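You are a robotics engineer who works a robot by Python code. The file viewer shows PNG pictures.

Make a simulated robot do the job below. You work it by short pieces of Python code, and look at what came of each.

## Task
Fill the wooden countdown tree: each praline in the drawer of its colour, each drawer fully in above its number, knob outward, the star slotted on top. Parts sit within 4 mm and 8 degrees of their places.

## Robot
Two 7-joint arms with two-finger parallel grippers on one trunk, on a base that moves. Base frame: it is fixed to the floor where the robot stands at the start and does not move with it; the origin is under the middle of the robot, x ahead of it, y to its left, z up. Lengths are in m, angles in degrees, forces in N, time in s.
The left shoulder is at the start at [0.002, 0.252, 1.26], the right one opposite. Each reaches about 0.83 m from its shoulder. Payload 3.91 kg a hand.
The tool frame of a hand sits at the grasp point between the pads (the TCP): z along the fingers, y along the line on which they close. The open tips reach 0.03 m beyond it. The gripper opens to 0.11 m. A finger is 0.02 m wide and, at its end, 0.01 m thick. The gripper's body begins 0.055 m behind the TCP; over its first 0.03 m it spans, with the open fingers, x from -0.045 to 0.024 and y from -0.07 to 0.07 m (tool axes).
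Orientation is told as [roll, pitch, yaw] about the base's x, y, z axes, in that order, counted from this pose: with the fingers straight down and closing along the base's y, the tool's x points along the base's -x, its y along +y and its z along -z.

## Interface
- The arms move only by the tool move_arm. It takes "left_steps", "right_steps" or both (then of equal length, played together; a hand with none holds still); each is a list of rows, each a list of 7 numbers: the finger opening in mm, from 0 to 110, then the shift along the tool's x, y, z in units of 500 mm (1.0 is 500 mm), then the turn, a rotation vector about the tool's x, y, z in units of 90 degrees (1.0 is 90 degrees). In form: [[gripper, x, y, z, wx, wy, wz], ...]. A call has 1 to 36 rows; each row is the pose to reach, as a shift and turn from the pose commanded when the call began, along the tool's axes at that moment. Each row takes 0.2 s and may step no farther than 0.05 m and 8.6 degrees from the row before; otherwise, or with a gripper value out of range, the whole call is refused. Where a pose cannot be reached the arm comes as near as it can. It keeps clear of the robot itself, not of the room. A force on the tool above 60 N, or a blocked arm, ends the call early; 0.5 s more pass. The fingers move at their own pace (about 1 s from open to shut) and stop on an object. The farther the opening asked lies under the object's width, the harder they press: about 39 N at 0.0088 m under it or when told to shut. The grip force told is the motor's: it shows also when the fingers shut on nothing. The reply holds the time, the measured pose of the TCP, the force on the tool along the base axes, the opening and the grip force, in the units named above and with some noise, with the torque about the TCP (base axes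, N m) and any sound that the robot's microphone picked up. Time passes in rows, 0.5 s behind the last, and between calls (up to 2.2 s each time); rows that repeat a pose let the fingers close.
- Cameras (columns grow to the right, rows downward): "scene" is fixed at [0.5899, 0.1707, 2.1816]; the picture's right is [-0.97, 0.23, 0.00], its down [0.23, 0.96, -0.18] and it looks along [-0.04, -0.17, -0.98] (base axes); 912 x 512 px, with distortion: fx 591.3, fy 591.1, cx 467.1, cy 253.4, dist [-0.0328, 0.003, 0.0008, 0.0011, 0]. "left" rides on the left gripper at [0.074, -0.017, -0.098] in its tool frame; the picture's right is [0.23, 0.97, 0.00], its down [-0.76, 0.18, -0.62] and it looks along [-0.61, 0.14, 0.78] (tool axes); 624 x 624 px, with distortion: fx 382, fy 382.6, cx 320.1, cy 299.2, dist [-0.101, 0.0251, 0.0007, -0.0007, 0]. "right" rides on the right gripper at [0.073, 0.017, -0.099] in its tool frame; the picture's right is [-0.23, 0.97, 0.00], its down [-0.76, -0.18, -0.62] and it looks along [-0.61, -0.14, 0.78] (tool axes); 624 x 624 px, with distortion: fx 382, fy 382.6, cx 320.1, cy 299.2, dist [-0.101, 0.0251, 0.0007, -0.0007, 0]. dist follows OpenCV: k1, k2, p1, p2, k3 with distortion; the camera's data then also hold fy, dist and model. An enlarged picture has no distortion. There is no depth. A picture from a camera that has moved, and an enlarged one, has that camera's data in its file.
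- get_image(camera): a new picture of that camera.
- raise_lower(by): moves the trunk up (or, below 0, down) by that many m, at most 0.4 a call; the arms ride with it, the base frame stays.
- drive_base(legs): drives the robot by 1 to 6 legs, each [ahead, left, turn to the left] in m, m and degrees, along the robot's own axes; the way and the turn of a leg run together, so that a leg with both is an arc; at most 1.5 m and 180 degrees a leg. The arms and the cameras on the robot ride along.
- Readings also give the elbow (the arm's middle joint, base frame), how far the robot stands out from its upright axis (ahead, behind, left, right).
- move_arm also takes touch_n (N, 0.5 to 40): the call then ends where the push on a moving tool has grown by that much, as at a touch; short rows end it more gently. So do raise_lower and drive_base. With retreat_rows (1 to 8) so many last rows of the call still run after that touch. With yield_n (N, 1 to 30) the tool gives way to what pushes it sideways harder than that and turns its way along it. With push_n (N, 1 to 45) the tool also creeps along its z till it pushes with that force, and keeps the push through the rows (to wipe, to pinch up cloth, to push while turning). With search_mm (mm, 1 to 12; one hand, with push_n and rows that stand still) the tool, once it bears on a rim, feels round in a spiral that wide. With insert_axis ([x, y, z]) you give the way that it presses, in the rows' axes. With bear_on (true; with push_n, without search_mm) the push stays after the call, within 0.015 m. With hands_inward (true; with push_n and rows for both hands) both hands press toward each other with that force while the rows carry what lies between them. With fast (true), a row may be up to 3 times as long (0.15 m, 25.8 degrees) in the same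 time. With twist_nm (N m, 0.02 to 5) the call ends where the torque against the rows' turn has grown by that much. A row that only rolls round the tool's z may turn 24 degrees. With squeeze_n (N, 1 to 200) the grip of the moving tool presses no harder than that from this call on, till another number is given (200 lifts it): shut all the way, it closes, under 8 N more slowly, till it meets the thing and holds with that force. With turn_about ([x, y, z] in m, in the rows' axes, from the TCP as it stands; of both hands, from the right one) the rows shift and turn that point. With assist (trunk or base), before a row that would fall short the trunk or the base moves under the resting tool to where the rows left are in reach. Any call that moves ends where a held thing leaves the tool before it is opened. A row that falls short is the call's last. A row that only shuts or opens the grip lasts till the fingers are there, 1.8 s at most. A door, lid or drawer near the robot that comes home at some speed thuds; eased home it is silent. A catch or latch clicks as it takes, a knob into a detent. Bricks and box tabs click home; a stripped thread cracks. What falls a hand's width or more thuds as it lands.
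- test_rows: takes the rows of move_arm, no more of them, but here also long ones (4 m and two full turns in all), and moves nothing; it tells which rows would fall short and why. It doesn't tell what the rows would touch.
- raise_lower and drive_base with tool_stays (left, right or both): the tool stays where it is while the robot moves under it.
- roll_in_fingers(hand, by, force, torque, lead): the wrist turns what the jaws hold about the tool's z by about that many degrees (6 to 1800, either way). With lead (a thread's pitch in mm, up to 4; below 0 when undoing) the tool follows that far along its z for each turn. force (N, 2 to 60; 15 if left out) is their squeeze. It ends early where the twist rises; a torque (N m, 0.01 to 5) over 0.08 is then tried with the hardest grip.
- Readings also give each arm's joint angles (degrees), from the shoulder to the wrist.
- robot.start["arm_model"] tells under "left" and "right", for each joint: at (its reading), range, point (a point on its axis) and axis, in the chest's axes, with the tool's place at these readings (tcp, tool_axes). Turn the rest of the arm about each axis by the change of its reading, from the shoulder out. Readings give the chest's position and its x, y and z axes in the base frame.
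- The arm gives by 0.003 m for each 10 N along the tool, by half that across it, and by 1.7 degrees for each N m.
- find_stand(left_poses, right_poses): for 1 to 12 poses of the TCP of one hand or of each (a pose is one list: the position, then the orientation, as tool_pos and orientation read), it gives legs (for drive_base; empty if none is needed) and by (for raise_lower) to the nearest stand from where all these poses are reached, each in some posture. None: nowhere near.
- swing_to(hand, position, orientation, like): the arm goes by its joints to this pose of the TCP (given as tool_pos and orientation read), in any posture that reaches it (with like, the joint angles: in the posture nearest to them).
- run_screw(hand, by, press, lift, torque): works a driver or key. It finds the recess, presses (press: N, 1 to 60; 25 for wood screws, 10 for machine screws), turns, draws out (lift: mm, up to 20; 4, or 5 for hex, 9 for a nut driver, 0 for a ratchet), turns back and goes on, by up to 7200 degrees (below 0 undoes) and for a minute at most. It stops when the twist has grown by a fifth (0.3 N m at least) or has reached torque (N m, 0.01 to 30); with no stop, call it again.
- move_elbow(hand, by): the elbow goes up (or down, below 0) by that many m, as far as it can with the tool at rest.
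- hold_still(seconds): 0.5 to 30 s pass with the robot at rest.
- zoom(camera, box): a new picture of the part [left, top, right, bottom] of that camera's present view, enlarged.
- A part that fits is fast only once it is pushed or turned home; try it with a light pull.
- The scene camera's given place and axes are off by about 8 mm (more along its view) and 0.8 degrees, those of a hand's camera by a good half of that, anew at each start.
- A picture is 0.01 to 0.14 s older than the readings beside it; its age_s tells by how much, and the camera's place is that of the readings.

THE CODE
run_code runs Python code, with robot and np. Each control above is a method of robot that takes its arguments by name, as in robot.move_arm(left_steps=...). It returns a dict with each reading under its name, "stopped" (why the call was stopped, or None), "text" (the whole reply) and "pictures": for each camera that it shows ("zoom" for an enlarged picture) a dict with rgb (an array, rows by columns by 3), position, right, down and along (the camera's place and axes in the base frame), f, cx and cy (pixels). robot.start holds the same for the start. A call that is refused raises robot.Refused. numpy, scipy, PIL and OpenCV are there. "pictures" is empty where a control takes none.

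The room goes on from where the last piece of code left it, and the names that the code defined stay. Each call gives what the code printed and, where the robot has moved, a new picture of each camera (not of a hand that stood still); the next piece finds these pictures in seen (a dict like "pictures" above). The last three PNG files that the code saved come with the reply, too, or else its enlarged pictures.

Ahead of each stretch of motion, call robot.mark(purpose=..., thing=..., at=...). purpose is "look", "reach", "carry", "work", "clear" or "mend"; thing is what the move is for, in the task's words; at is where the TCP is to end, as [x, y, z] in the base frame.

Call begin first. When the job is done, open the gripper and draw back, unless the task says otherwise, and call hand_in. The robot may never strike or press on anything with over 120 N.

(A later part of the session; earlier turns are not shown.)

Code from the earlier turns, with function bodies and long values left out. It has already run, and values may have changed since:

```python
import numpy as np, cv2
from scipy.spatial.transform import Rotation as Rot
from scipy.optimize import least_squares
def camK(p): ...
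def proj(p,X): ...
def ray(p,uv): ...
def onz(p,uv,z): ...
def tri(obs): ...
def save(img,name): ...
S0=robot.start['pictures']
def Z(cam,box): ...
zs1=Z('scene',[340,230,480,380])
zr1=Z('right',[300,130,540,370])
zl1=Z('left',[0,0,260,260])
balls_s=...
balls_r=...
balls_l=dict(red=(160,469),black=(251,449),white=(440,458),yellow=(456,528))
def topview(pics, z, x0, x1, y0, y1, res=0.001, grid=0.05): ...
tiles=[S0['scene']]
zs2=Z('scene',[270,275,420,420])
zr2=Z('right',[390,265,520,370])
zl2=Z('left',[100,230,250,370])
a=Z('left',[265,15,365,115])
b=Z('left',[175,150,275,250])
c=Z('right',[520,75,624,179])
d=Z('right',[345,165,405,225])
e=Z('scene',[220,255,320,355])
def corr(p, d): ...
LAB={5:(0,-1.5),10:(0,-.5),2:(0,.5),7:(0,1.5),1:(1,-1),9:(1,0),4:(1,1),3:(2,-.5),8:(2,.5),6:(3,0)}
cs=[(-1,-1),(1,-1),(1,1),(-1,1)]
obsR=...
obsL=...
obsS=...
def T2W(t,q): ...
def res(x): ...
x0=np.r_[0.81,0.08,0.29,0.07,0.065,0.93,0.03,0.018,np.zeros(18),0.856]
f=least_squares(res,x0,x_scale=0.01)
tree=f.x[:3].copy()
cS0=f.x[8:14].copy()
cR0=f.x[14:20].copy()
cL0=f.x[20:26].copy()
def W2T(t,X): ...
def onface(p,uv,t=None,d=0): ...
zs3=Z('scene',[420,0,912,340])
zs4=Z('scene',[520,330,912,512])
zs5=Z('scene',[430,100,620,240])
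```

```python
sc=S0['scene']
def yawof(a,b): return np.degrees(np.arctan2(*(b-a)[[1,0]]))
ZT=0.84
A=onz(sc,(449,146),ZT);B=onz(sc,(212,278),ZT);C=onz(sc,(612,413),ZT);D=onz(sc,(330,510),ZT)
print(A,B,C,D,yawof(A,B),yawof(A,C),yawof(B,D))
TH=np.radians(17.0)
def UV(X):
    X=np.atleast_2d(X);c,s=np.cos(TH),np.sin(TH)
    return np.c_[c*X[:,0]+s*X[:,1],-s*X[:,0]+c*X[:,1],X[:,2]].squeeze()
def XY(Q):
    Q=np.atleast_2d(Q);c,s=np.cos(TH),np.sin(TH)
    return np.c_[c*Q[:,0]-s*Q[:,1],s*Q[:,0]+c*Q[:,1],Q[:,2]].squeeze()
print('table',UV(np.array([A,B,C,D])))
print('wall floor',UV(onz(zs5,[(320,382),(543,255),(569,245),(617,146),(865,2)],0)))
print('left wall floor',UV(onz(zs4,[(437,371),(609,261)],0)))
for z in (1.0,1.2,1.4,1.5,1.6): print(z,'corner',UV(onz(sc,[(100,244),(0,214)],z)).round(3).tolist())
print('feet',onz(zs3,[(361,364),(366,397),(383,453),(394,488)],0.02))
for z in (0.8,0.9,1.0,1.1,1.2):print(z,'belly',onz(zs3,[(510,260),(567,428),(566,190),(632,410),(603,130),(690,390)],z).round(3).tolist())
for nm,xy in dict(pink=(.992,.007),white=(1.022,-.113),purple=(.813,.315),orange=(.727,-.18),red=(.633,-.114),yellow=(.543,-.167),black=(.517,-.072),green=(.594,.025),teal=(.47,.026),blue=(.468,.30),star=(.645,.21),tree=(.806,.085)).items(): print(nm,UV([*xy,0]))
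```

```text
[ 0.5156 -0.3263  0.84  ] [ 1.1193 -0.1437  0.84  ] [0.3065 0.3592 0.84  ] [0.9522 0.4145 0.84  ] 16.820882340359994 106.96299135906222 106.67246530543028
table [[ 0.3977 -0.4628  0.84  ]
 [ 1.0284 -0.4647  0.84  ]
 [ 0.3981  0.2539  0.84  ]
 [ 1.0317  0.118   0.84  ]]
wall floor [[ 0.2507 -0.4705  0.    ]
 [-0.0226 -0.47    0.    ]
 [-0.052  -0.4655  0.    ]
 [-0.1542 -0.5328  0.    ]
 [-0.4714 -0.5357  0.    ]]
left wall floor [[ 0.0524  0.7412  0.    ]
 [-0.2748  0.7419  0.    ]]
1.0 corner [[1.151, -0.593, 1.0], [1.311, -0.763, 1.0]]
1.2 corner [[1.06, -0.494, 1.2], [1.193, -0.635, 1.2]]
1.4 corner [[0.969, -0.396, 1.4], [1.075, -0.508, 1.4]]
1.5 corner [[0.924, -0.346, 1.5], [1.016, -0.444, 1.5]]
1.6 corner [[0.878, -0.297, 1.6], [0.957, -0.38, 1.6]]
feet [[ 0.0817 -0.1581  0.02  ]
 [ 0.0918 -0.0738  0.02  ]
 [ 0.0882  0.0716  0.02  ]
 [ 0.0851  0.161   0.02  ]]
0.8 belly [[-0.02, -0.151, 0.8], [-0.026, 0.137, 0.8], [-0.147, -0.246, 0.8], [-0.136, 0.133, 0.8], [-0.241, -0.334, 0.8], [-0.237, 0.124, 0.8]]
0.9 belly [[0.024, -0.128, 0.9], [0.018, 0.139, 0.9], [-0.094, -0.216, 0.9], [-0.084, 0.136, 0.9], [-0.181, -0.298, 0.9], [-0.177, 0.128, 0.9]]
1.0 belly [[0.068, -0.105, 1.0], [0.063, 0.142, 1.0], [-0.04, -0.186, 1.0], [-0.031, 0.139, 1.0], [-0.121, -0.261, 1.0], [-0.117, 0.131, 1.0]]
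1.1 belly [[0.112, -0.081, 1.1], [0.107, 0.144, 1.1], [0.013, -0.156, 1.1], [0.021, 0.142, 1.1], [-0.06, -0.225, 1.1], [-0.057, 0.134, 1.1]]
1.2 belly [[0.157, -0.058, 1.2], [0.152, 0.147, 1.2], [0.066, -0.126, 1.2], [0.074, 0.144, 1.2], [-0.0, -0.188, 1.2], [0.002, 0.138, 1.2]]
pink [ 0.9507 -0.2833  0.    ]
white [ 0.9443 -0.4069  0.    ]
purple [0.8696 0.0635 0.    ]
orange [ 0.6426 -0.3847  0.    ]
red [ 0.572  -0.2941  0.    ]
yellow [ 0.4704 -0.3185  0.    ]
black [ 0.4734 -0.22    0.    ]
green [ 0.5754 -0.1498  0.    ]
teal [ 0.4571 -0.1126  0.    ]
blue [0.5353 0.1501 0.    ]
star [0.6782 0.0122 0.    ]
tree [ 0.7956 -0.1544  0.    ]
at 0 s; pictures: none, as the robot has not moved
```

```python
TH=np.radians(16.85)
AM=robot.start['arm_model']
R0=np.array([[-1,0,0],[0,1,0],[0,0,-1.]])
def o2R(o): return Rot.from_euler('xyz',o,degrees=True).as_matrix()@R0
def R2o(R): return Rot.from_matrix(R@R0.T).as_euler('xyz',degrees=True)
def rod(a,t):
    K=np.array([[0,-a[2],a[1]],[a[2],0,-a[0]],[-a[1],a[0],0]]);return np.eye(3)+np.sin(t)*K+(1-np.cos(t))*K@K
def fk_chest(h,q):
    m=AM[h];R=np.eye(3);t=np.zeros(3);pts=[];axs=[]
    for i in range(7):
        a=np.array(m['axis'][i]);a=a/np.linalg.norm(a);p=np.array(m['point'][i])
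        pts.append(R@p+t);axs.append(R@a)
        Ri=rod(a,np.radians(q[i]-m['at'][i])); t=t+R@(p-Ri@p); R=R@Ri
    return R@np.array(m['tcp'])+t,R@np.array(m['tool_axes']).T,np.array(pts),np.array(axs)
def fk(h,q,ch):
    c,C=ch;p,R,pts,axs=fk_chest(h,q); return c+C@p,C@R,c+pts@C.T,axs@C.T
def chest(r): return np.array(r['chest position']),np.array(r['chest axes']).T
ch0=chest(robot.start)
for h in('left','right'):
    p,R,pts,_=fk(h,robot.start[h+'_joint angles'],ch0);print(p,R2o(R),pts[3])
    p,R,pts,axs=fk_chest(h,[0,0,0,0,0,0,0]);print(p,R.round(2),pts,axs.round(2))
def Rg(phi,tilt,top=False,lean=0):
    # phi: heading (table axes) of the drawer axis; tilt: fingers lean toward that heading; top: camera on far side
    R=Rot.from_euler('z',TH+np.radians(phi)).as_matrix()@Rot.from_euler('x',lean,degrees=True).as_matrix()@Rot.from_euler('y',-tilt,degrees=True).as_matrix()@R0
    if top: R=R@np.diag([-1,-1,1.])
    return R
def pose(uvz,R): return list(XY(uvz))+list(R2o(R))
for nm,P in dict(white45=pose([0.89,-0.40,0.87],Rg(10,45,True)),white25=pose([0.9,-0.40,0.875],Rg(10,25)),pinkv=pose([0.95,-0.283,0.885],Rg(-20,0)),pink30=pose([0.94,-0.283,0.885],Rg(-20,30))).items():
    r=robot.find_stand(right_poses=[P]);print(nm,r['text'])
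for nm,P in dict(purple=pose([0.87,0.063,0.885],Rg(-13,0)),purple25=pose([0.92,0.055,0.875],Rg(167,25))).items():
    r=robot.find_stand(left_poses=[P]);print(nm,r['text'])
```

```text
[0.4798 0.2952 1.2825] [-0.0703 -0.0822  0.0379] [0.2427 0.4599 1.3624]
[ 0.02    0.2519 -0.8301] [[-1. -0.  0.]
 [-0.  1. -0.]
 [-0. -0. -1.]] [[ 0.02    0.182   0.    ]
 [ 0.02    0.252   0.    ]
 [ 0.02    0.252  -0.0998]
 [ 0.0499  0.2519 -0.3328]
 [ 0.0199  0.2519 -0.4311]
 [ 0.0198  0.2519 -0.6401]
 [ 0.0199  0.2519 -0.6952]] [[ 0. -1.  0.]
 [ 1.  0.  0.]
 [-0.  0.  1.]
 [ 0. -1.  0.]
 [-0.  0.  1.]
 [-0. -1.  0.]
 [-0.  0.  1.]]
[ 0.2722 -0.1253  1.4914] [-0.1343  0.0381 -0.0242] [ 0.1628 -0.3701  1.5292]
[ 0.0199 -0.2519 -0.83  ] [[-1. -0. -0.]
 [-0.  1.  0.]
 [ 0.  0. -1.]] [[ 0.02   -0.182   0.    ]
 [ 0.02   -0.252   0.    ]
 [ 0.02   -0.252  -0.0998]
 [ 0.05   -0.252  -0.3328]
 [ 0.02   -0.252  -0.4311]
 [ 0.0199 -0.2519 -0.64  ]
 [ 0.0199 -0.2519 -0.695 ]] [[ 0. -1.  0.]
 [-1.  0.  0.]
 [-0.  0. -1.]
 [-0. -1. -0.]
 [-0.  0. -1.]
 [-0. -1. -0.]
 [-0.  0. -1.]]
white45 legs: [[0.3, 0.0, 0.0]]
by: -0.1
white25 legs: [[0.3, 0.0, 0.0], [0.0, 0.0, 15.0]]
by: -0.1
pinkv legs: [[0.3, 0.075, 0.0], [0.0, 0.0, 30.0]]
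by: -0.1
pink30 legs: [[0.3, 0.075, 0.0], [0.0, 0.0, 15.0]]
by: -0.1
purple legs: [[0.225, 0.0, 0.0]]
by: -0.2
purple25 legs: [[0.225, 0.0, 0.0], [0.0, 0.0, -30.0]]
by: -0.2
at 0 s; pictures: scene
```

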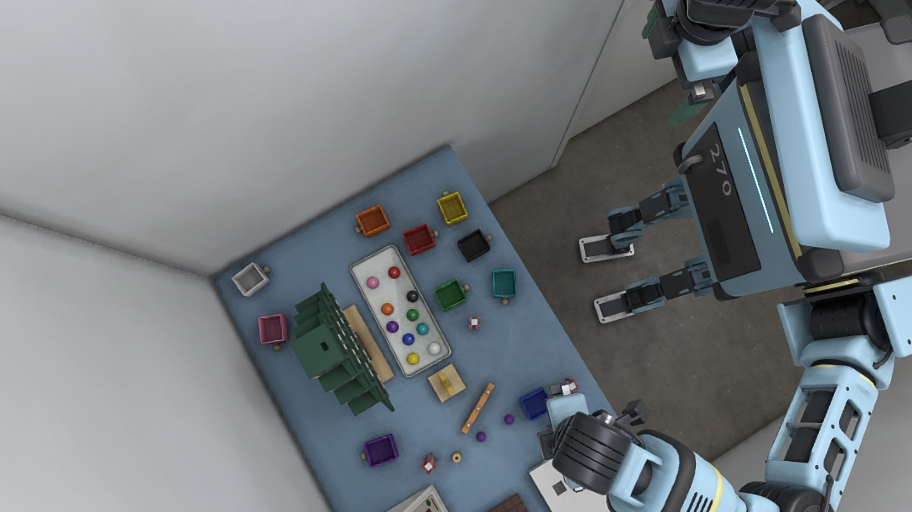

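```python
def row(p0,Rr0,p,R,g):
    return [float(g)]+list(Rr0.T@(np.array(p)-p0)/0.5)+list(Rot.from_matrix(Rr0.T@R).as_rotvec()/(np.pi/2))
pl=np.array(robot.start['left_tool_pos']);Rl=o2R(robot.start['left_orientation'])
for x in (0.55,0.6,0.63,0.66,0.69,0.72,0.75,0.78,0.81,0.85):
    r=robot.test_rows(left_steps=[row(pl,Rl,[x,0.27,0.885],Rl,110)])
    print(x,r['text'])
print(r.keys())
```

```text
0.55 every row is in reach
0.6 every row is in reach
0.63 left hand would fall short: row 1 (row 1: joint 7 at its end (1 is at the shoulder); short by 0.02 m and 0.0 degrees; the last pose is in reach with the trunk moved by -0.1 m; with assist the robot looks for a place from which the rows are in reach)
0.66 left hand would fall short: row 1 (row 1: joint 7 at its end (1 is at the shoulder); short by 0.067 m and 0.0 degrees; the last pose is in reach with the trunk moved by -0.15 m; with assist the robot looks for a place from which the rows are in reach)
0.69 left hand would fall short: row 1 (row 1: joint 7 at its end (1 is at the shoulder); short by 0.11 m and 0.0 degrees; the last pose is in reach with the trunk moved by -0.1 m; with assist the robot looks for a place from which the rows are in reach)
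0.72 left hand would fall short: row 1 (row 1: joint 7 at its end (1 is at the shoulder); short by 0.151 m and 0.0 degrees; the last pose is in reach with the trunk moved by -0.2 m; with assist the robot looks for a place from which the rows are in reach)
0.75 left hand would fall short: row 1 (row 1: joint 7 at its end (1 is at the shoulder); short by 0.191 m and 0.0 degrees; no clear posture reaches the last pose from here; it does with the base 0.1 m ahead and 0.0 to the left and the trunk moved by -0.15; with assist the robot looks for a place from which the rows are in reach)
0.78 left hand would fall short: row 1 (row 1: joint 7 at its end (1 is at the shoulder); short by 0.228 m and 0.0 degrees; no clear posture reaches the last pose from here; it does with the base 0.1 m ahead and 0.0 to the left and the trunk moved by -0.3; with assist the robot looks for a place from which the rows are in reach)
0.81 left hand would fall short: row 1 (row 1: joint 7 at its end (1 is at the shoulder); short by 0.264 m and 0.0 degrees; no clear posture reaches the last pose from here; it does with the base 0.2 m ahead and 0.0 to the left and the trunk moved by -0.15; with assist the robot looks for a place from which the rows are in reach)
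0.85 left hand would fall short: row 1 (row 1: joint 7 at its end (1 is at the shoulder); short by 0.307 m and 0.0 degrees; no clear posture reaches the last pose from here; it does with the base 0.2 m ahead and 0.0 to the left and the trunk moved by -0.15; with assist the robot looks for a place from which the rows are in reach)
dict_keys(['stopped', 'text', 'left hand would fall short', 'pictures'])
at 0 s; pictures: scene
```

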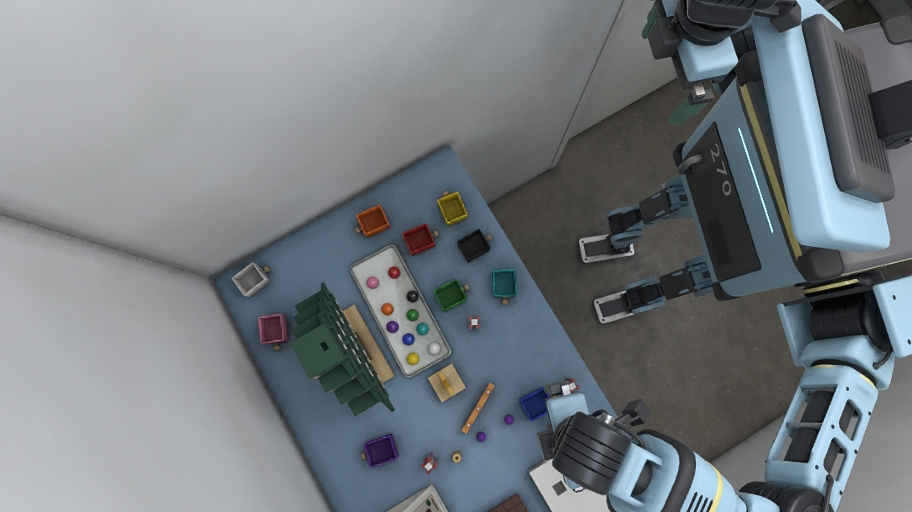

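```python
zf1=Z('left',[0,160,200,360]); zf2=Z('left',[410,220,590,400]); zt=Z('right',[240,60,400,220])
zb=Z('left',[265,15,365,115]); zk=Z('right',[345,165,405,225]); zb2=Z('right',[520,75,624,179])
save(np.hstack([zf1['rgb'],zf2['rgb']]),'a.png'); save(np.hstack([zt['rgb'],zb['rgb']]),'b.png'); save(np.hstack([zk['rgb'],zb2['rgb']]),'c.png')
```

```text
at 0 s; pictures: a.png, b.png, c.png
```

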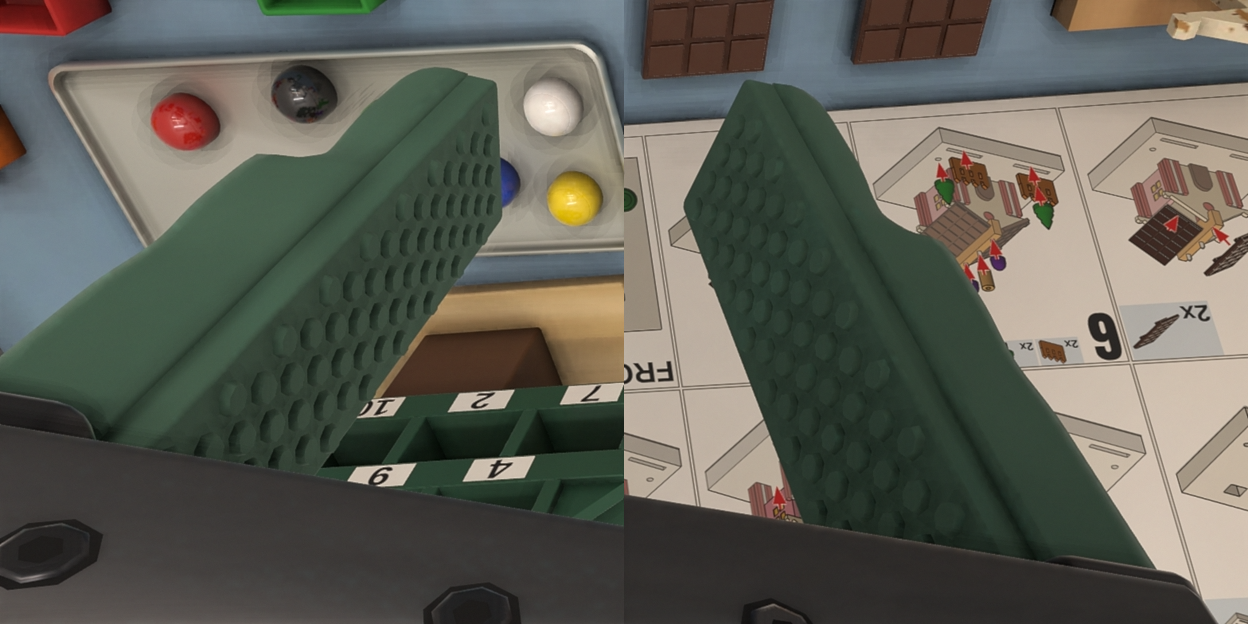

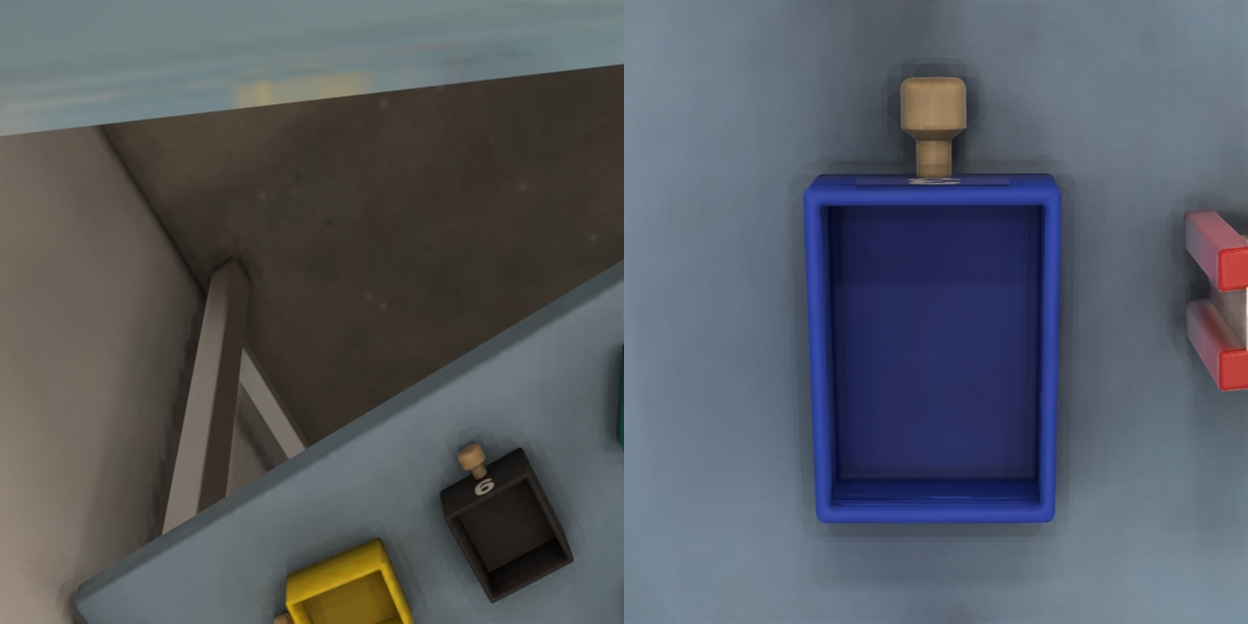

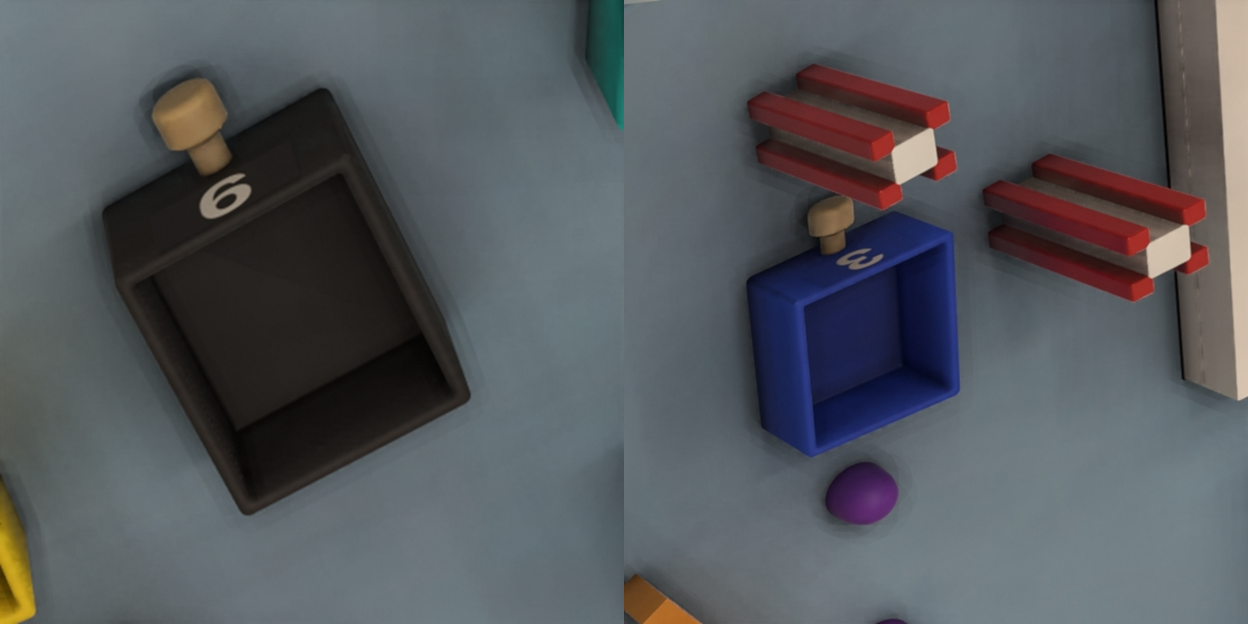

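```python
L=corr(zb,cL0);Rr=corr(zb2,cR0)
def o(p): return (p[0]-624,p[1])
pairs=dict(tfl=((805,192),(802,302)),tfr=((1061,192),(953,234)),tbl=((816,521),(812,455)),tbr=((1055,521),(960,392)),bfl=((815,175),(748,281)),bfr=((1053,175),(897,212)),knob=((933,104),(831,215)))
P={}
for k,(a,b) in pairs.items():
    P[k],e=tri([(L,o(a)),(Rr,o(b))]);print(k,UV(P[k]),e)
print(np.linalg.norm(P['tfl']-P['tfr']),np.linalg.norm(P['tbl']-P['tbr']),np.linalg.norm(P['tfl']-P['tbl']))
zk_=P['knob'][2]
print('knob',UV(onz(L,[o(p) for p in [(901,100),(967,100),(933,80),(933,128),(917,160),(951,160)]],zk_)))
print('inner',UV(onz(L,[o(p) for p in [(822,206),(1043,206),(832,505),(1040,505)]],P['tfl'][2])))
# finger profile on plane tool x=+0.01
def ontool(p,uv,tp,tR,ax,val):
    c,v=ray(p,uv);v=np.atleast_2d(v)@tR;c=tR.T@(c-tp);s=(val-c[ax])/v[:,ax];return c+v*s[:,None]
print(ontool(zf1,[(497,82),(467,73),(420,69),(378,95),(326,153),(255,156),(150,240),(0,360),(150,440)],pl,Rl,0,0.01))
print(ontool(zf1,[(497,82),(501,212),(320,470),(150,440)],pl,Rl,1,-0.055))
print(ontool(zf2,[o(p) for p in [(746,80),(685,207),(805,525),(995,552)]],pl,Rl,1,0.055))
print(ontool(zf2,[o(p) for p in [(746,80),(775,83),(810,93),(882,212),(930,236),(1150,565)]],pl,Rl,0,0.01))
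# canes
Lz=corr(S0['left'],cL0);Rz=corr(S0['right'],cR0)
print('cane2 top',UV(tri([(Lz,(374,65)),(Rr,o((1168,250)))])[0]))
print('cane1', UV(onz(Rr,[o((914,154))],0.905)))
print('cane3 top',UV(tri([(corr(zl1,cL0),(334,318)),(corr(zs1,cS0),(676,315))])[0]))
```

```text
tfl [0.5024 0.1211 0.8778] [0.1, 0.1]
tfr [0.5062 0.1702 0.8753] [0.9, 0.9]
tbl [0.5597 0.1171 0.8752] [0.0, 0.0]
tbr [0.5637 0.1672 0.8731] [0.7, 0.7]
bfl [0.5025 0.1206 0.8409] [0.9, 0.9]
bfr [0.5055 0.1699 0.8409] [0.8, 0.8]
knob [0.4916 0.1462 0.8486] [0.5, 0.5]
0.04929130379781842 0.05032038346450103 0.05747078861667417
knob [[0.4902 0.1402 0.8486]
 [0.4911 0.1534 0.8486]
 [0.4874 0.1468 0.8486]
 [0.4952 0.1463 0.8486]
 [0.5002 0.1426 0.8486]
 [0.5007 0.1496 0.8486]]
inner [[0.5048 0.1243 0.8778]
 [0.5074 0.1672 0.8778]
 [0.5564 0.121  0.8778]
 [0.5591 0.1645 0.8778]]
[[ 0.01   -0.0643  0.0403]
 [ 0.01   -0.0683  0.0411]
 [ 0.01   -0.0735  0.0392]
 [ 0.01   -0.0747  0.0297]
 [ 0.01   -0.0735  0.0136]
 [ 0.01   -0.079   0.01  ]
 [ 0.01   -0.0791 -0.0084]
 [ 0.01   -0.0792 -0.0278]
 [ 0.01   -0.0652 -0.0337]]
[[ 0.0225 -0.055   0.0134]
 [ 0.0073 -0.055   0.0132]
 [ 0.0064 -0.055  -0.0304]
 [ 0.0234 -0.055  -0.0469]]
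[[ 0.0069  0.055   0.0477]
 [-0.0138  0.055   0.0468]
 [-0.0143  0.055  -0.0111]
 [ 0.0069  0.055  -0.0311]]
[[ 0.01    0.0516  0.0409]
 [ 0.01    0.0559  0.0419]
 [ 0.01    0.0606  0.0412]
 [ 0.01    0.0607  0.015 ]
 [ 0.01    0.0653  0.0119]
 [ 0.01    0.0664 -0.0327]]
cane2 top [0.5242 0.2081 0.9199]
cane1 [0.4613 0.1479 0.905 ]
cane3 top [ 0.5654 -0.0731  0.9161]
at 0 s; pictures: none, as the robot has not moved
```

```python
def ik(h,p,R,ch,q0,sw=None,it=60):
    # damped least squares from q0; sw = wanted swivel (deg: 0 elbow straight out, -90 down, +90 up)
    q=np.array(q0,float);lim=np.array(AM[h]['range'])
    for _ in range(it):
        P,RR,pts,axs=fk(h,q,ch)
        e=np.r_[p-P,0.3*Rot.from_matrix(R@RR.T).as_rotvec()]
        J=np.vstack([np.cross(axs,P-pts).T,0.3*axs.T])
        if sw is not None:
            s0=swivel(h,pts);g=np.zeros(7)
            for i in range(4):
                q2=q.copy();q2[i]+=0.1;g[i]=(swivel(h,fk(h,q2,ch)[2])-s0)/0.1
            J=np.vstack([J,0.1*g]);e=np.r_[e,0.1*np.radians((sw-s0+180)%360-180)]
        if np.linalg.norm(e)<2e-5:break
        dq=J.T@np.linalg.solve(J@J.T+1e-4*np.eye(len(e)),e)
        dq*=min(1,0.3/np.abs(dq).max()); q=np.clip(q+np.degrees(dq),lim[:,0],lim[:,1])
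    return q,np.linalg.norm(e)
def swivel(h,pts):
    S,E,W=pts[1],pts[3],pts[5];a=(W-S)/np.linalg.norm(W-S)
    out=np.cross(a,[0,0,1.]);out/=np.linalg.norm(out);up=np.cross(out,a)
    if h=='left':out=-out
    return np.degrees(np.arctan2((E-S)@up,(E-S)@out))
def chest_at(u,v,head=0,fwd=-0.0175,z=1.263,pitch=6.85):
    Rz=Rot.from_euler('z',TH+np.radians(head)).as_matrix()
    return XY([u,v,0])+Rz@np.array([fwd,0,z]),Rz@Rot.from_euler('y',pitch,degrees=True).as_matrix()
chA=chest_at(0.16,0.11)
def tcp_from_tip(uvz,R,d=0.03): return XY(uvz)-R[:,2]*d
cases=dict(look=([0.62,-0.17,1.02],Rg(0,10)),prBlack=([0.65,-0.191,0.85],Rg(90,0)),prBlack2=([0.65,-0.191,0.85],Rg(-90,0)),putBlack=([0.473,-0.22,0.852],Rg(90,0)),putBlack2=([0.473,-0.22,0.852],Rg(-90,0)),
 black=([0.452,-0.22,0.854],Rg(0,25)),red=([0.55,-0.29,0.854],Rg(-9,25)),teal=([0.467,-0.095,0.86],Rg(-119,20)),p10=([0.783,-0.184,0.953],Rg(0,25)),p6=([0.783,-0.154,1.127],Rg(0,25)),blue=([0.51,0.146,0.86],Rg(-4,20)),
 putOr=([0.643,-0.385,0.852],Rg(-90,0)),yel=([0.47,-0.318,0.852],Rg(-7,0)))
for k,(t,R) in cases.items():
    for sw in(-70,-40,-10):
        q,e=ik('right',tcp_from_tip(t,R),R,chA,[30,30,-20,80,20,-80,0],sw)
        print(k,sw,q.round(0),round(e,4),UV(fk('right',q,chA)[2][3]).round(2))
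```

```text
look -70 [  43.   18.   -9.  110.   27. -115.   19.] 0.1004 [ 0.38 -0.24  1.02]
look -40 [  52.   40.  -33.  109.   55. -113.   41.] 0.0 [ 0.37 -0.34  1.09]
look -10 [ 80.  54. -72. 109.  74. -91.  52.] 0.0 [ 0.37 -0.4   1.21]
prBlack -70 [  37.   15.  -11.   81.   20. -109.  -82.] 0.0 [ 0.35 -0.22  1.  ]
prBlack -40 [ 46.  32. -38.  81.  46. -98. -64.] 0.0 [ 0.36 -0.3   1.05]
prBlack -10 [ 65.  43. -73.  81.  68. -81. -54.] 0.0 [ 0.39 -0.35  1.13]
prBlack2 -70 [  37.   15.  -11.   81.   20. -109.   98.] 0.0 [ 0.35 -0.22  1.  ]
prBlack2 -40 [ 46.  32. -38.  81.  46. -98. 116.] 0.0 [ 0.36 -0.3   1.05]
prBlack2 -10 [ 65.  43. -73.  81.  68. -81. 126.] 0.0 [ 0.39 -0.35  1.13]
putBlack -70 [   7.   17.    3.  120.   20. -115.  -83.] 0.0313 [ 0.19 -0.24  0.94]
putBlack -40 [  10.   42.  -15.  120.   43. -106.  -59.] 0.0 [ 0.2  -0.36  1.01]
putBlack -10 [ 32.  64. -49. 120.  58. -85. -42.] 0.0 [ 0.25 -0.43  1.12]
putBlack2 -70 [   7.   17.    3.  120.   20. -115.   97.] 0.0313 [ 0.19 -0.24  0.94]
putBlack2 -40 [  10.   42.  -15.  120.   43. -106.  121.] 0.0 [ 0.2  -0.36  1.01]
putBlack2 -10 [ 32.  64. -49. 120.  58. -85. 138.] 0.0 [ 0.25 -0.43  1.12]
black -70 [-15.  11.  12. 136.  16. -91.  -0.] 0.0 [ 0.07 -0.21  0.95]
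black -40 [-18.  37.  -1. 136.  23. -81.  27.] 0.0 [ 0.08 -0.34  1.01]
black -10 [-10.  64. -20. 136.  25. -69.  54.] 0.0 [ 0.14 -0.44  1.1 ]
red -70 [  3.  16.  14. 117.  17. -92.   4.] 0.0 [ 0.17 -0.24  0.94]
red -40 [  1.  41.  -2. 117.  30. -81.  28.] 0.0 [ 0.16 -0.36  1.01]
red -10 [ 11.  65. -28. 117.  37. -66.  51.] 0.0 [ 0.2  -0.44  1.11]
teal -70 [  23.   12.  -31.  114.   10. -115.  151.] 0.1449 [ 0.28 -0.19  0.95]
teal -40 [  39.   29.  -55.  112.   44. -115.  172.] 0.0713 [ 0.34 -0.28  1.01]
teal -10 [  66.   37.  -89.  112.   66. -103.  172.] 0.1241 [ 0.41 -0.32  1.12]
p10 -70 [ 50.  15. -13.  76.  18. -91.   9.] 0.0 [ 0.4  -0.22  1.04]
p10 -40 [ 58.  31. -41.  76.  40. -82.  25.] 0.0 [ 0.41 -0.3   1.09]
p10 -10 [ 77.  40. -76.  76.  60. -67.  38.] 0.0 [ 0.42 -0.33  1.17]
p6 -70 [  68.   13.  -15.   79.   21. -111.   13.] 0.0 [ 0.46 -0.21  1.13]
p6 -40 [  77.   29.  -43.   79.   48. -100.   30.] 0.0 [ 0.45 -0.29  1.18]
p6 -10 [ 96.  38. -77.  79.  71. -83.  40.] 0.0 [ 0.44 -0.33  1.26]
blue -70 [  29.   -2.  -58.  103.    0. -107.   62.] 0.0 [ 0.3  -0.11  0.96]
blue -40 [  50.    7.  -79.  103.   24. -102.   86.] 0.0 [ 0.4  -0.15  1.02]
blue -10 [  73.    7. -101.  103.   44.  -88.  106.] 0.0 [ 0.47 -0.15  1.12]
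putOr -70 [  40.   27.    5.   66.   19. -103.   75.] 0.0 [ 0.35 -0.29  1.03]
putOr -40 [ 43.  42. -22.  66.  46. -94.  89.] 0.0 [ 0.34 -0.36  1.07]
putOr -10 [ 58.  54. -59.  66.  71. -80.  97.] 0.0 [ 0.34 -0.4   1.14]
yel -70 [   7.   19.   19.  114.   20. -115.   -3.] 0.0238 [ 0.19 -0.26  0.95]
yel -40 [   2.   42.    4.  114.   44. -105.   20.] 0.0 [ 0.17 -0.37  1.01]
yel -10 [  7.  66. -19. 114.  61. -84.  36.] 0.0 [ 0.19 -0.44  1.12]
at 0 s; pictures: none, as the robot has not moved
```

```python
cases['teal']=([0.467,-0.095,0.86],Rg(-107,20))
cases['look']=([0.64,-0.17,0.98],Rg(30,15))
cases['pink']=([0.712,-0.262,0.85],Rg(0,15))
cases['star']=([0.815,-0.154,1.20],Rg(0,30))
for st in [(0.21,0.18,-10),(0.21,0.2,-16.85)]:
  chA=chest_at(*st);print(st,UV(fk('right',[0]*7,chA)[2][1]),'left elbow',UV(fk('left',robot.start['left_joint angles'],chA)[2][3]),'left tcp',UV(fk('left',robot.start['left_joint angles'],chA)[0]))
  for k,(t,R) in cases.items():
    if k.endswith('2'):continue
    s=''
    for sw in(-45,-10):
        q,e=ik('right',tcp_from_tip(t,R),R,chA,[30,30,-20,80,20,-80,0 if k!='teal' else 120],sw)
        s+=' %s %.3f %s'%(q.round(0),e,UV(fk('right',q,chA)[2][3]).round(2))
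    print(k.ljust(9),s)
```

```text
(0.21, 0.18, -10) [ 0.1686 -0.0686  1.2606] left elbow [0.529  0.5916 1.3624] left tcp [0.7339 0.3882 1.2825]
look       [  45.   37.  -27.  103.   54. -103.   -6.] 0.000 [ 0.33 -0.29  1.06] [ 74.  54. -71. 103.  76. -78.   6.] 0.000 [ 0.32 -0.35  1.18]
prBlack    [  45.   28.  -35.   79.   42. -100.  -76.] 0.000 [ 0.35 -0.25  1.04] [ 67.  41. -75.  79.  69. -81. -63.] 0.000 [ 0.37 -0.3   1.13]
putBlack   [  10.   38.  -10.  116.   41. -108.  -76.] 0.000 [ 0.18 -0.28  1.  ] [ 32.  64. -47. 116.  60. -84. -56.] 0.000 [ 0.21 -0.37  1.12]
black      [-16.  32.   9. 131.  32. -81.   5.] 0.000 [ 0.06 -0.23  0.99] [-16.  62.  -9. 131.  35. -63.  34.] 0.000 [ 0.08 -0.35  1.1 ]
red        [  5.  38.   0. 111.  34. -81.  12.] 0.000 [ 0.15 -0.27  1.  ] [ 17.  64. -31. 111.  45. -61.  36.] 0.000 [ 0.17 -0.37  1.11]
teal       [  31.   30.  -50.  119.   30. -115.  152.] 0.071 [ 0.28 -0.24  1.  ] [  64.   41.  -89.  119.   57. -104.  172.] 0.025 [ 0.36 -0.3   1.11]
p10        [ 58.  26. -37.  75.  40. -82.  15.] 0.000 [ 0.39 -0.24  1.09] [ 78.  38. -77.  75.  63. -65.  29.] 0.000 [ 0.4  -0.29  1.17]
p6         [  75.   25.  -39.   79.   47. -101.   21.] 0.000 [ 0.44 -0.24  1.17] [ 96.  36. -77.  79.  74. -81.  32.] 0.000 [ 0.42 -0.29  1.26]
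blue       [  43.   11.  -78.  115.   20. -104.   78.] 0.000 [ 0.36 -0.14  1.  ] [  72.   11. -105.  115.   40.  -89.  104.] 0.000 [ 0.46 -0.15  1.12]
putOr      [ 52.  36. -25.  53.  42. -92.  75.] 0.000 [ 0.35 -0.29  1.09] [ 66.  46. -66.  52.  73. -78.  84.] 0.000 [ 0.35 -0.32  1.14]
yel        [   9.   40.    3.  106.   42. -106.    5.] 0.000 [ 0.17 -0.29  1.01] [ 18.  66. -27. 106.  63. -83.  22.] 0.000 [ 0.17 -0.37  1.12]
pink       [ 47.  31. -30.  70.  41. -81.   3.] 0.000 [ 0.35 -0.26  1.05] [ 65.  43. -71.  70.  66. -65.  16.] 0.000 [ 0.36 -0.31  1.13]
star       [ 85.  22. -40.  70.  48. -98.  18.] 0.000 [ 0.46 -0.23  1.22] [104.  32. -78.  70.  76. -80.  28.] 0.000 [ 0.43 -0.27  1.3 ]
(0.21, 0.2, -16.85) [ 0.1392 -0.0419  1.2606] left elbow [0.5758 0.5706 1.3624] left tcp [0.755  0.3442 1.2825]
look       [  53.   31.  -34.   93.   54. -101.  -12.] 0.000 [ 0.31 -0.26  1.08] [ 78.  46. -75.  93.  78. -77.  -1.] 0.000 [ 0.31 -0.32  1.19]
prBlack    [ 53.  22. -41.  68.  42. -96. -82.] 0.000 [ 0.34 -0.21  1.06] [ 71.  31. -78.  68.  71. -80. -71.] 0.000 [ 0.36 -0.26  1.14]
putBlack   [  21.   37.  -19.  109.   41. -107.  -80.] 0.000 [ 0.17 -0.25  1.  ] [ 47.  58. -61. 109.  62. -84. -62.] 0.000 [ 0.19 -0.34  1.12]
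black      [ -5.  36.   0. 125.  35. -81.   3.] 0.000 [ 0.06 -0.22  0.99] [  6.  65. -27. 125.  41. -61.  30.] 0.000 [ 0.08 -0.33  1.11]
red        [ 17.  38. -11. 103.  36. -79.   9.] 0.000 [ 0.15 -0.26  1.  ] [ 37.  61. -50. 103.  49. -59.  31.] 0.000 [ 0.16 -0.34  1.11]
teal       [  35.   27.  -52.  114.   29. -115.  145.] 0.058 [ 0.26 -0.21  1.  ] [  66.   36.  -90.  114.   56. -103.  169.] 0.000 [ 0.32 -0.28  1.12]
p10        [ 64.  19. -42.  62.  42. -78.   8.] 0.000 [ 0.39 -0.21  1.11] [ 81.  27. -79.  62.  68. -62.  20.] 0.000 [ 0.39 -0.25  1.18]
p6         [ 80.  17. -42.  67.  47. -96.  14.] 0.000 [ 0.42 -0.21  1.19] [ 97.  26. -78.  67.  76. -78.  24.] 0.000 [ 0.4  -0.25  1.27]
blue       [  44.   10.  -79.  113.   21. -102.   72.] 0.000 [ 0.33 -0.13  1.  ] [  72.    9. -105.  113.   40.  -86.   98.] 0.000 [ 0.42 -0.15  1.12]
putOr      [ 69.  24. -36.  25.  43. -82.  65.] 0.000 [ 0.38 -0.24  1.14] [ 75.  28. -73.  25.  76. -75.  69.] 0.000 [ 0.38 -0.25  1.16]
yel        [  22.   40.   -9.   97.   42. -104.    2.] 0.000 [ 0.17 -0.27  1.02] [ 41.  62. -48.  97.  66. -82.  17.] 0.000 [ 0.17 -0.35  1.12]
pink       [ 56.  23. -38.  55.  43. -77.  -3.] 0.000 [ 0.35 -0.22  1.08] [ 71.  32. -76.  55.  70. -63.   7.] 0.000 [ 0.36 -0.26  1.14]
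star       [ 90.  13. -42.  57.  48. -93.  11.] 0.000 [ 0.44 -0.19  1.24] [104.  21. -78.  57.  78. -78.  19.] 0.000 [ 0.42 -0.22  1.31]
at 0 s; pictures: none, as the robot has not moved
```

```python
LOG=[];PICS=[]
def note(r,tag=''):
    global last
    last=r;LOG.append((tag,{k:v for k,v in r.items() if k not in('pictures','text')}))
    return r
tgt=XY([0.215,0.18,0]);turn=6.85
leg=Rot.from_euler('z',-turn/2,degrees=True).apply(tgt)
robot.mark(purpose='reach',thing='black praline',at=list(XY([0.46,0.01,1.49])))
r=note(robot.drive_base(legs=[[float(leg[0]),float(leg[1]),turn]]),'driveA');print(r['text'])
chN=chest(r)
print(UV(np.r_[r['robot x, y, heading'][:2],0]))
R=Rg(25,12);p=tcp_from_tip([0.60,-0.18,1.0],R)
q1,e=ik('right',p,R,chN,[60,45,-50,100,65,-85,0],-28);q0=np.array(r['right_joint angles']);print(q1,e)
p0=np.array(r['right_tool_pos'])
for s in np.linspace(0,1,11):
    P,RR,pts,_=fk('right',q0+(q1-q0)*s,chN);d=(p-p0)/np.linalg.norm(p-p0)
    print(round(s,1),UV(P).round(2),UV(pts[3]).round(2),round(np.linalg.norm((P-p0)-d*((P-p0)@d)),3))
```

```text
time_s: 2.7
left_tool_pos: [0.5986, 0.5753, 1.282]
left_orientation: [0.0, -0.1, 6.4]
left_ft_force: [-0.4, -0.9, 0.2]
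left_ft_torque: [-0.02, 0.03, 0.02]
left_grip_width: 0.1101
left_grasp_force: 0.0
left_joint angles: [119.6, 43.8, -88.1, 81.5, -75.7, 109.5, -139.5]
left_elbow: [0.3464, 0.7167, 1.3606]
right_tool_pos: [0.4396, 0.1335, 1.4918]
right_orientation: [0.0, -0.1, 6.3]
right_ft_force: [-0.5, 0.6, 0.3]
right_ft_torque: [-0.01, -0.01, -0.02]
right_grip_width: 0.1101
right_grasp_force: 0.0
right_joint angles: [156.3, 25.7, -93.2, 84.0, -35.7, 115.2, -110.3]
right_elbow: [0.3581, -0.1228, 1.5274]
trunk travel left (down, up): [-0.514, 0.0]
robot x, y, heading: [0.1521, 0.2286, 6.3]
stands out: [0.531, 0.28, 0.528, 0.439]
chest position: [0.137, 0.2253, 1.2628]
chest axes: [[0.9869, 0.1097, -0.1184], [-0.1104, 0.9939, 0.0008], [0.1178, 0.0123, 0.993]]
[0.2118 0.1747 0.    ]
[ 53.7416  50.1771 -41.83   111.4955  66.8109 -98.1942  10.1747] 9.080587268066908e-07
0.0 [0.46 0.   1.49] [ 0.31 -0.22  1.53] 0.001
0.1 [0.48 0.07 1.47] [ 0.34 -0.24  1.49] 0.072
0.2 [0.49 0.11 1.49] [ 0.37 -0.26  1.45] 0.115
0.3 [0.53 0.13 1.53] [ 0.39 -0.28  1.41] 0.137
0.4 [0.59 0.1  1.55] [ 0.4  -0.29  1.36] 0.17
0.5 [0.67 0.05 1.54] [ 0.41 -0.31  1.31] 0.223
0.6 [ 0.74 -0.02  1.47] [ 0.4  -0.32  1.26] 0.265
0.7 [ 0.78 -0.08  1.36] [ 0.39 -0.33  1.22] 0.267
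0.8 [ 0.76 -0.13  1.23] [ 0.36 -0.34  1.18] 0.217
0.9 [ 0.7  -0.16  1.11] [ 0.34 -0.34  1.15] 0.121
1.0 [ 0.59 -0.18  1.03] [ 0.3  -0.35  1.12] 0.0
at 3 s; pictures: scene, right, left
```

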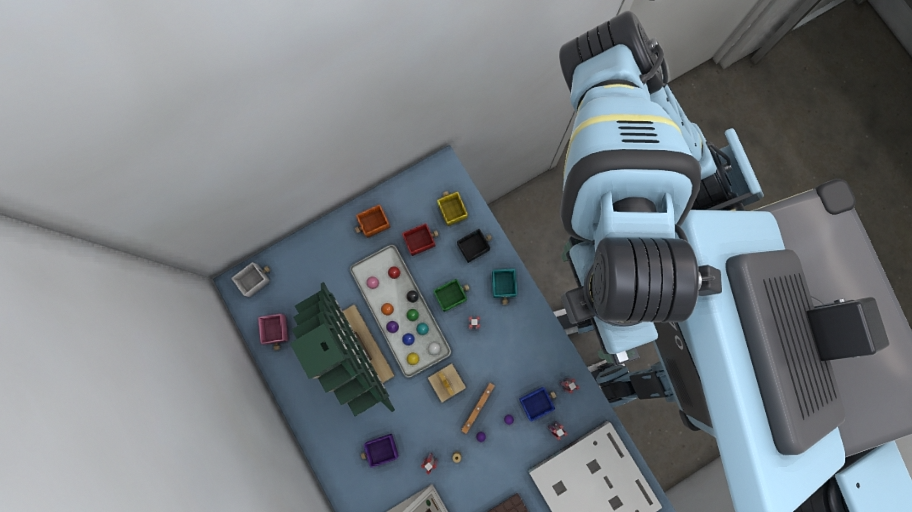

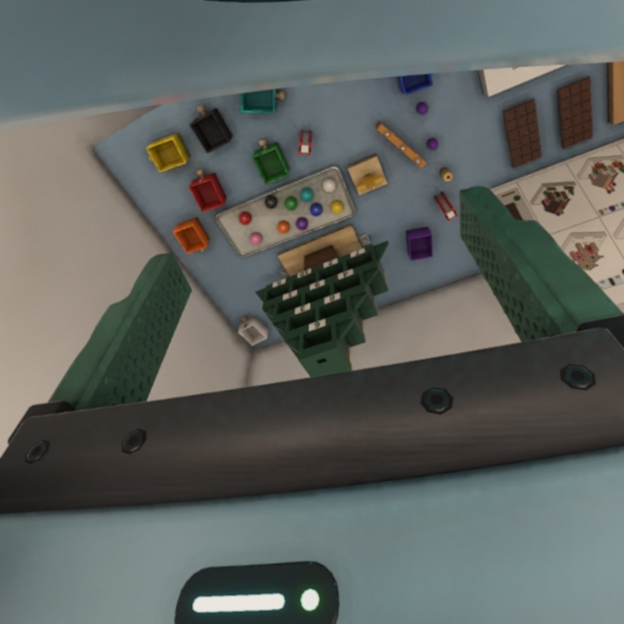

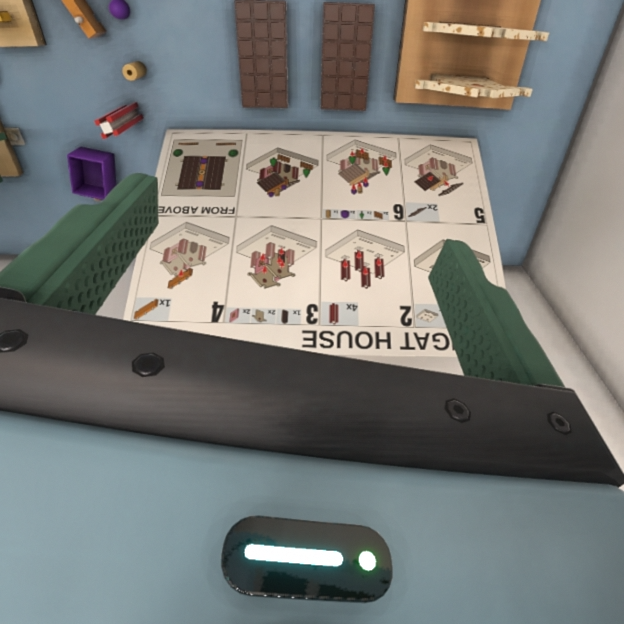

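```python
from scipy.ndimage import map_coordinates, gaussian_filter
CAL=dict(scene=cS0.copy(),right=cR0.copy(),left=cL0.copy())
def C(p): return corr(p,CAL[p['cam']])
def tag(p,cam):
    p['cam']=cam;return p
for k in S0: tag(S0[k],k)
for p in(zs1,zs2,zs3,zs4,zs5,*tiles):tag(p,'scene')
for p in(zr1,zr2,zk,zb2):tag(p,'right')
for p in(zl1,zl2,zb,zf1,zf2):tag(p,'left')
def G(cam): return tag(robot.get_image(camera=cam)['pictures'][cam],cam)
def Z(cam,box): return tag(robot.zoom(camera=cam,box=[int(round(b)) for b in box])['pictures']['zoom'],cam)
def ZA(cam,X,pad=8,base=None):
    base=base or G(cam);uv=proj(C(base),X);h,w=base['rgb'].shape[:2]
    lo=np.clip(uv.min(0)-pad,0,[w,h]);hi=np.clip(uv.max(0)+pad,0,[w,h])
    c=(lo+hi)/2;s=np.maximum(hi-lo,[w/6,h/6])
    if cam!='scene': s[:]=s.max()
    lo=np.clip(c-s/2,0,np.array([w,h])-s);return Z(cam,[*lo,*(lo+s)])
def sample(img,uv):
    return np.stack([map_coordinates(img[...,c],[uv[...,1],uv[...,0]],order=1,mode='nearest') for c in range(img.shape[2])],-1)
def fimg(p):
    if 'fl' not in p: p['fl']=gaussian_filter(p['rgb'].astype(np.float32),(0.7,0.7,0))
    return p['fl']
def edge_search(p,uv,n,rng,w=None,minq=4):
    # uv,n: (N,2); w: colour direction that must rise along n (None: any change). returns points, strength
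    s=np.arange(-rng,rng+0.01,0.25);Q=uv[:,None]+n[:,None]*s[None,:,None]
    v=sample(fimg(p),Q);g=(v[:,4:]-v[:,:-4]);ss=s[2:-2]
    g=np.linalg.norm(g,axis=2) if w is None else g@(np.array(w,float)/np.linalg.norm(w))
    i=g.argmax(1);q=g[np.arange(len(i)),i];out=np.zeros(len(i))
    for k in range(len(i)):
        a=b=i[k]
        while a>0 and g[k,a-1]>0.5*q[k]:a-=1
        while b<len(ss)-1 and g[k,b+1]>0.5*q[k]:b+=1
        ww=g[k,a:b+1]-0.5*q[k];out[k]=(ss[a:b+1]*ww).sum()/max(ww.sum(),1e-9)
    h,wd=p['rgb'].shape[:2];P=uv+n*out[:,None]
    ok=(q>minq)&(i>0)&(i<len(ss)-1)&(P[:,0]>2)&(P[:,0]<wd-3)&(P[:,1]>2)&(P[:,1]<h-3)
    return P,q,ok
TP=f.x[:8].copy()  # x,y,yaw,P,H,z0,w,h
def labpts(t,n,ab):
    ab=np.atleast_2d(ab);return T2W(t,np.c_[np.zeros(len(ab)),LAB[n][1]*t[3]+ab[:,0]*t[6]/2,t[5]+LAB[n][0]*t[4]+ab[:,1]*t[7]/2])
def find_labels(p,which=None,rng=None,show=None):
    # returns {n: 4 corners}
    out={};pc=C(p);img=fimg(p);lum=img.min(2)
    for n in which or LAB:
        q=proj(pc,labpts(TP,n,cs));h,w=lum.shape
        if q.min()<3 or (q[:,0]>w-4).any() or (q[:,1]>h-4).any():continue
        wd=np.linalg.norm(q[1]-q[0]);ht=abs(np.cross((q[1]-q[0])/wd,q[3]-q[0]))
        if ht<5:continue
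        # coarse shift by mask overlap
        m=np.zeros(lum.shape,np.float32);cv2.fillConvexPoly(m,np.round(q*16).astype(np.int32),1,cv2.LINE_AA,4)
        R_=int(rng or max(4,0.25*wd));x0,y0=np.maximum(q.min(0).astype(int)-4,0);x1,y1=q.max(0).astype(int)+5
        T=m[y0:y1,x0:x1];big=np.pad(lum,R_,mode='edge')[y0:y0+T.shape[0]+2*R_,x0:x0+T.shape[1]+2*R_]
        sc_=cv2.matchTemplate(big,T,cv2.TM_CCOEFF_NORMED);j=np.unravel_index(sc_.argmax(),sc_.shape)
        if sc_.max()<0.55:continue
        q=q+[j[1]-R_,j[0]-R_];lines=[];good=True
        for e in range(4):
            a,b=q[e],q[(e+1)%4];ts=np.r_[np.linspace(.08,.27,6),np.linspace(.73,.92,6)] if e%2==0 else np.linspace(.2,.8,10)
            d=(b-a)/np.linalg.norm(b-a);nn=np.array([-d[1],d[0]]);nn*=np.sign(nn@(q.mean(0)-a))
            P,st,ok=edge_search(p,a+(b-a)*ts[:,None],np.tile(nn,(len(ts),1)),max(2.5,min(5,0.2*ht)),[1,.6,1],12)
            if ok.sum()<len(ts)-1:good=False;break
            P=P[ok];off=(P-a)@nn
            if off.std()>0.8:good=False;break
            lines.append((nn,nn@a+np.median(off)))
        if not good:continue
        out[n]=np.array([np.linalg.solve([lines[e-1][0],lines[e][0]],[lines[e-1][1],lines[e][1]]) for e in range(4)])
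    return out
BALL={k:np.r_[onz(C(zs1),uv,f.x[26])] for k,uv in balls_s.items()}
RB=0.014
def ball_ring(p,X,r,N=40):
    c=np.array(p['position']);a=X-c;D=np.linalg.norm(a);a/=D;e1=np.cross(a,[1,0,0.]);e1/=np.linalg.norm(e1);e2=np.cross(a,e1)
    t=np.linspace(0,2*np.pi,N,endpoint=False);al=np.arcsin(r/D)
    return proj(p,c+np.cos(al)*a+np.sin(al)*(np.cos(t)[:,None]*e1+np.sin(t)[:,None]*e2))
def find_ball(p,X):
    pc=C(p);X=np.array(X);c=pc['position'];r=RB
    for it,fr in enumerate((0.45,0.25,0.15)):
        q=ball_ring(pc,X,r);m=q.mean(0);n=q-m;rad=np.linalg.norm(n,axis=1);n/=rad[:,None]
        P,st,ok=edge_search(p,q,n,max(2,fr*rad.mean()),None,3)
        if ok.sum()<24:return None
        _,v=ray(pc,P[ok]);D=np.linalg.norm(X-c);a0=(X-c)/D;e1=np.cross(a0,[1,0,0.]);e1/=np.linalg.norm(e1);e2=np.cross(a0,e1)
        def dr(x): a=a0+x[0]*e1+x[1]*e2;return a/np.linalg.norm(a)
        g=least_squares(lambda x:(np.arccos(np.clip(v@dr(x),-1,1))-x[2])*p['f'],[0,0,np.arcsin(r/D)],loss='cauchy',f_scale=0.5,x_scale=1e-3)
        X=c+dr(g.x)*D;r=D*np.sin(g.x[2])
    if (np.abs(g.fun)<0.8).sum()<24:return None
    return proj(pc,X)[0],g.x[2]
OBS=[]
def observe(p,labels=True,balls=True,show=False):
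    o=dict(p=p,lab=find_labels(p) if labels else {},ball={})
    for k in (BALL if balls is True else balls or []):
        if np.dot(BALL[k]-p['position'],p['along'])<0.03:continue
        b=find_ball(p,BALL[k])
        if b is not None:o['ball'][k]=b
    OBS.append(o);im=p['rgb'].copy()
    for n,q in o['lab'].items():cv2.polylines(im,[np.round(q*16).astype(np.int32)],True,(255,0,0),1,cv2.LINE_AA,4)
    for k,(uv,al) in o['ball'].items():cv2.drawMarker(im,tuple(int(round(t)) for t in uv),(255,255,0),0,6)
    print(p['cam'],list(o['lab']),list(o['ball']));return im
g=G('right')
tp=np.vstack([labpts(TP,n,cs) for n in LAB])
zA1=ZA('right',tp,20,g);zA2=ZA('right',np.array(list(BALL.values())),14,g)
ims=[observe(zA1,balls=False),observe(zA2,labels=False),observe(zr2,balls=False),observe(zl2,balls=False),observe(zr1,labels=False),observe(zl1,labels=False)]
save(np.vstack([np.hstack(ims[:3]),np.hstack(ims[3:])]),'a.png')
save(np.vstack([observe(zs1,labels=False),observe(zs2,balls=False)]),'b.png')
```

```text
right [5, 10, 2, 7, 1, 9, 4, 3, 8, 6] []
right [] ['red', 'pink', 'orange', 'green', 'purple', 'teal', 'blue', 'white', 'yellow']
right [5, 10, 2, 1, 9, 8] []
left [2, 7, 4] []
right [] ['red', 'pink', 'black', 'orange', 'green', 'purple', 'teal', 'blue']
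left [] ['red', 'black', 'blue', 'white', 'yellow']
scene [] ['red', 'pink', 'black', 'orange', 'green', 'purple', 'teal', 'blue', 'white', 'yellow']
scene [6] []
at 3 s; pictures: a.png, b.png
```

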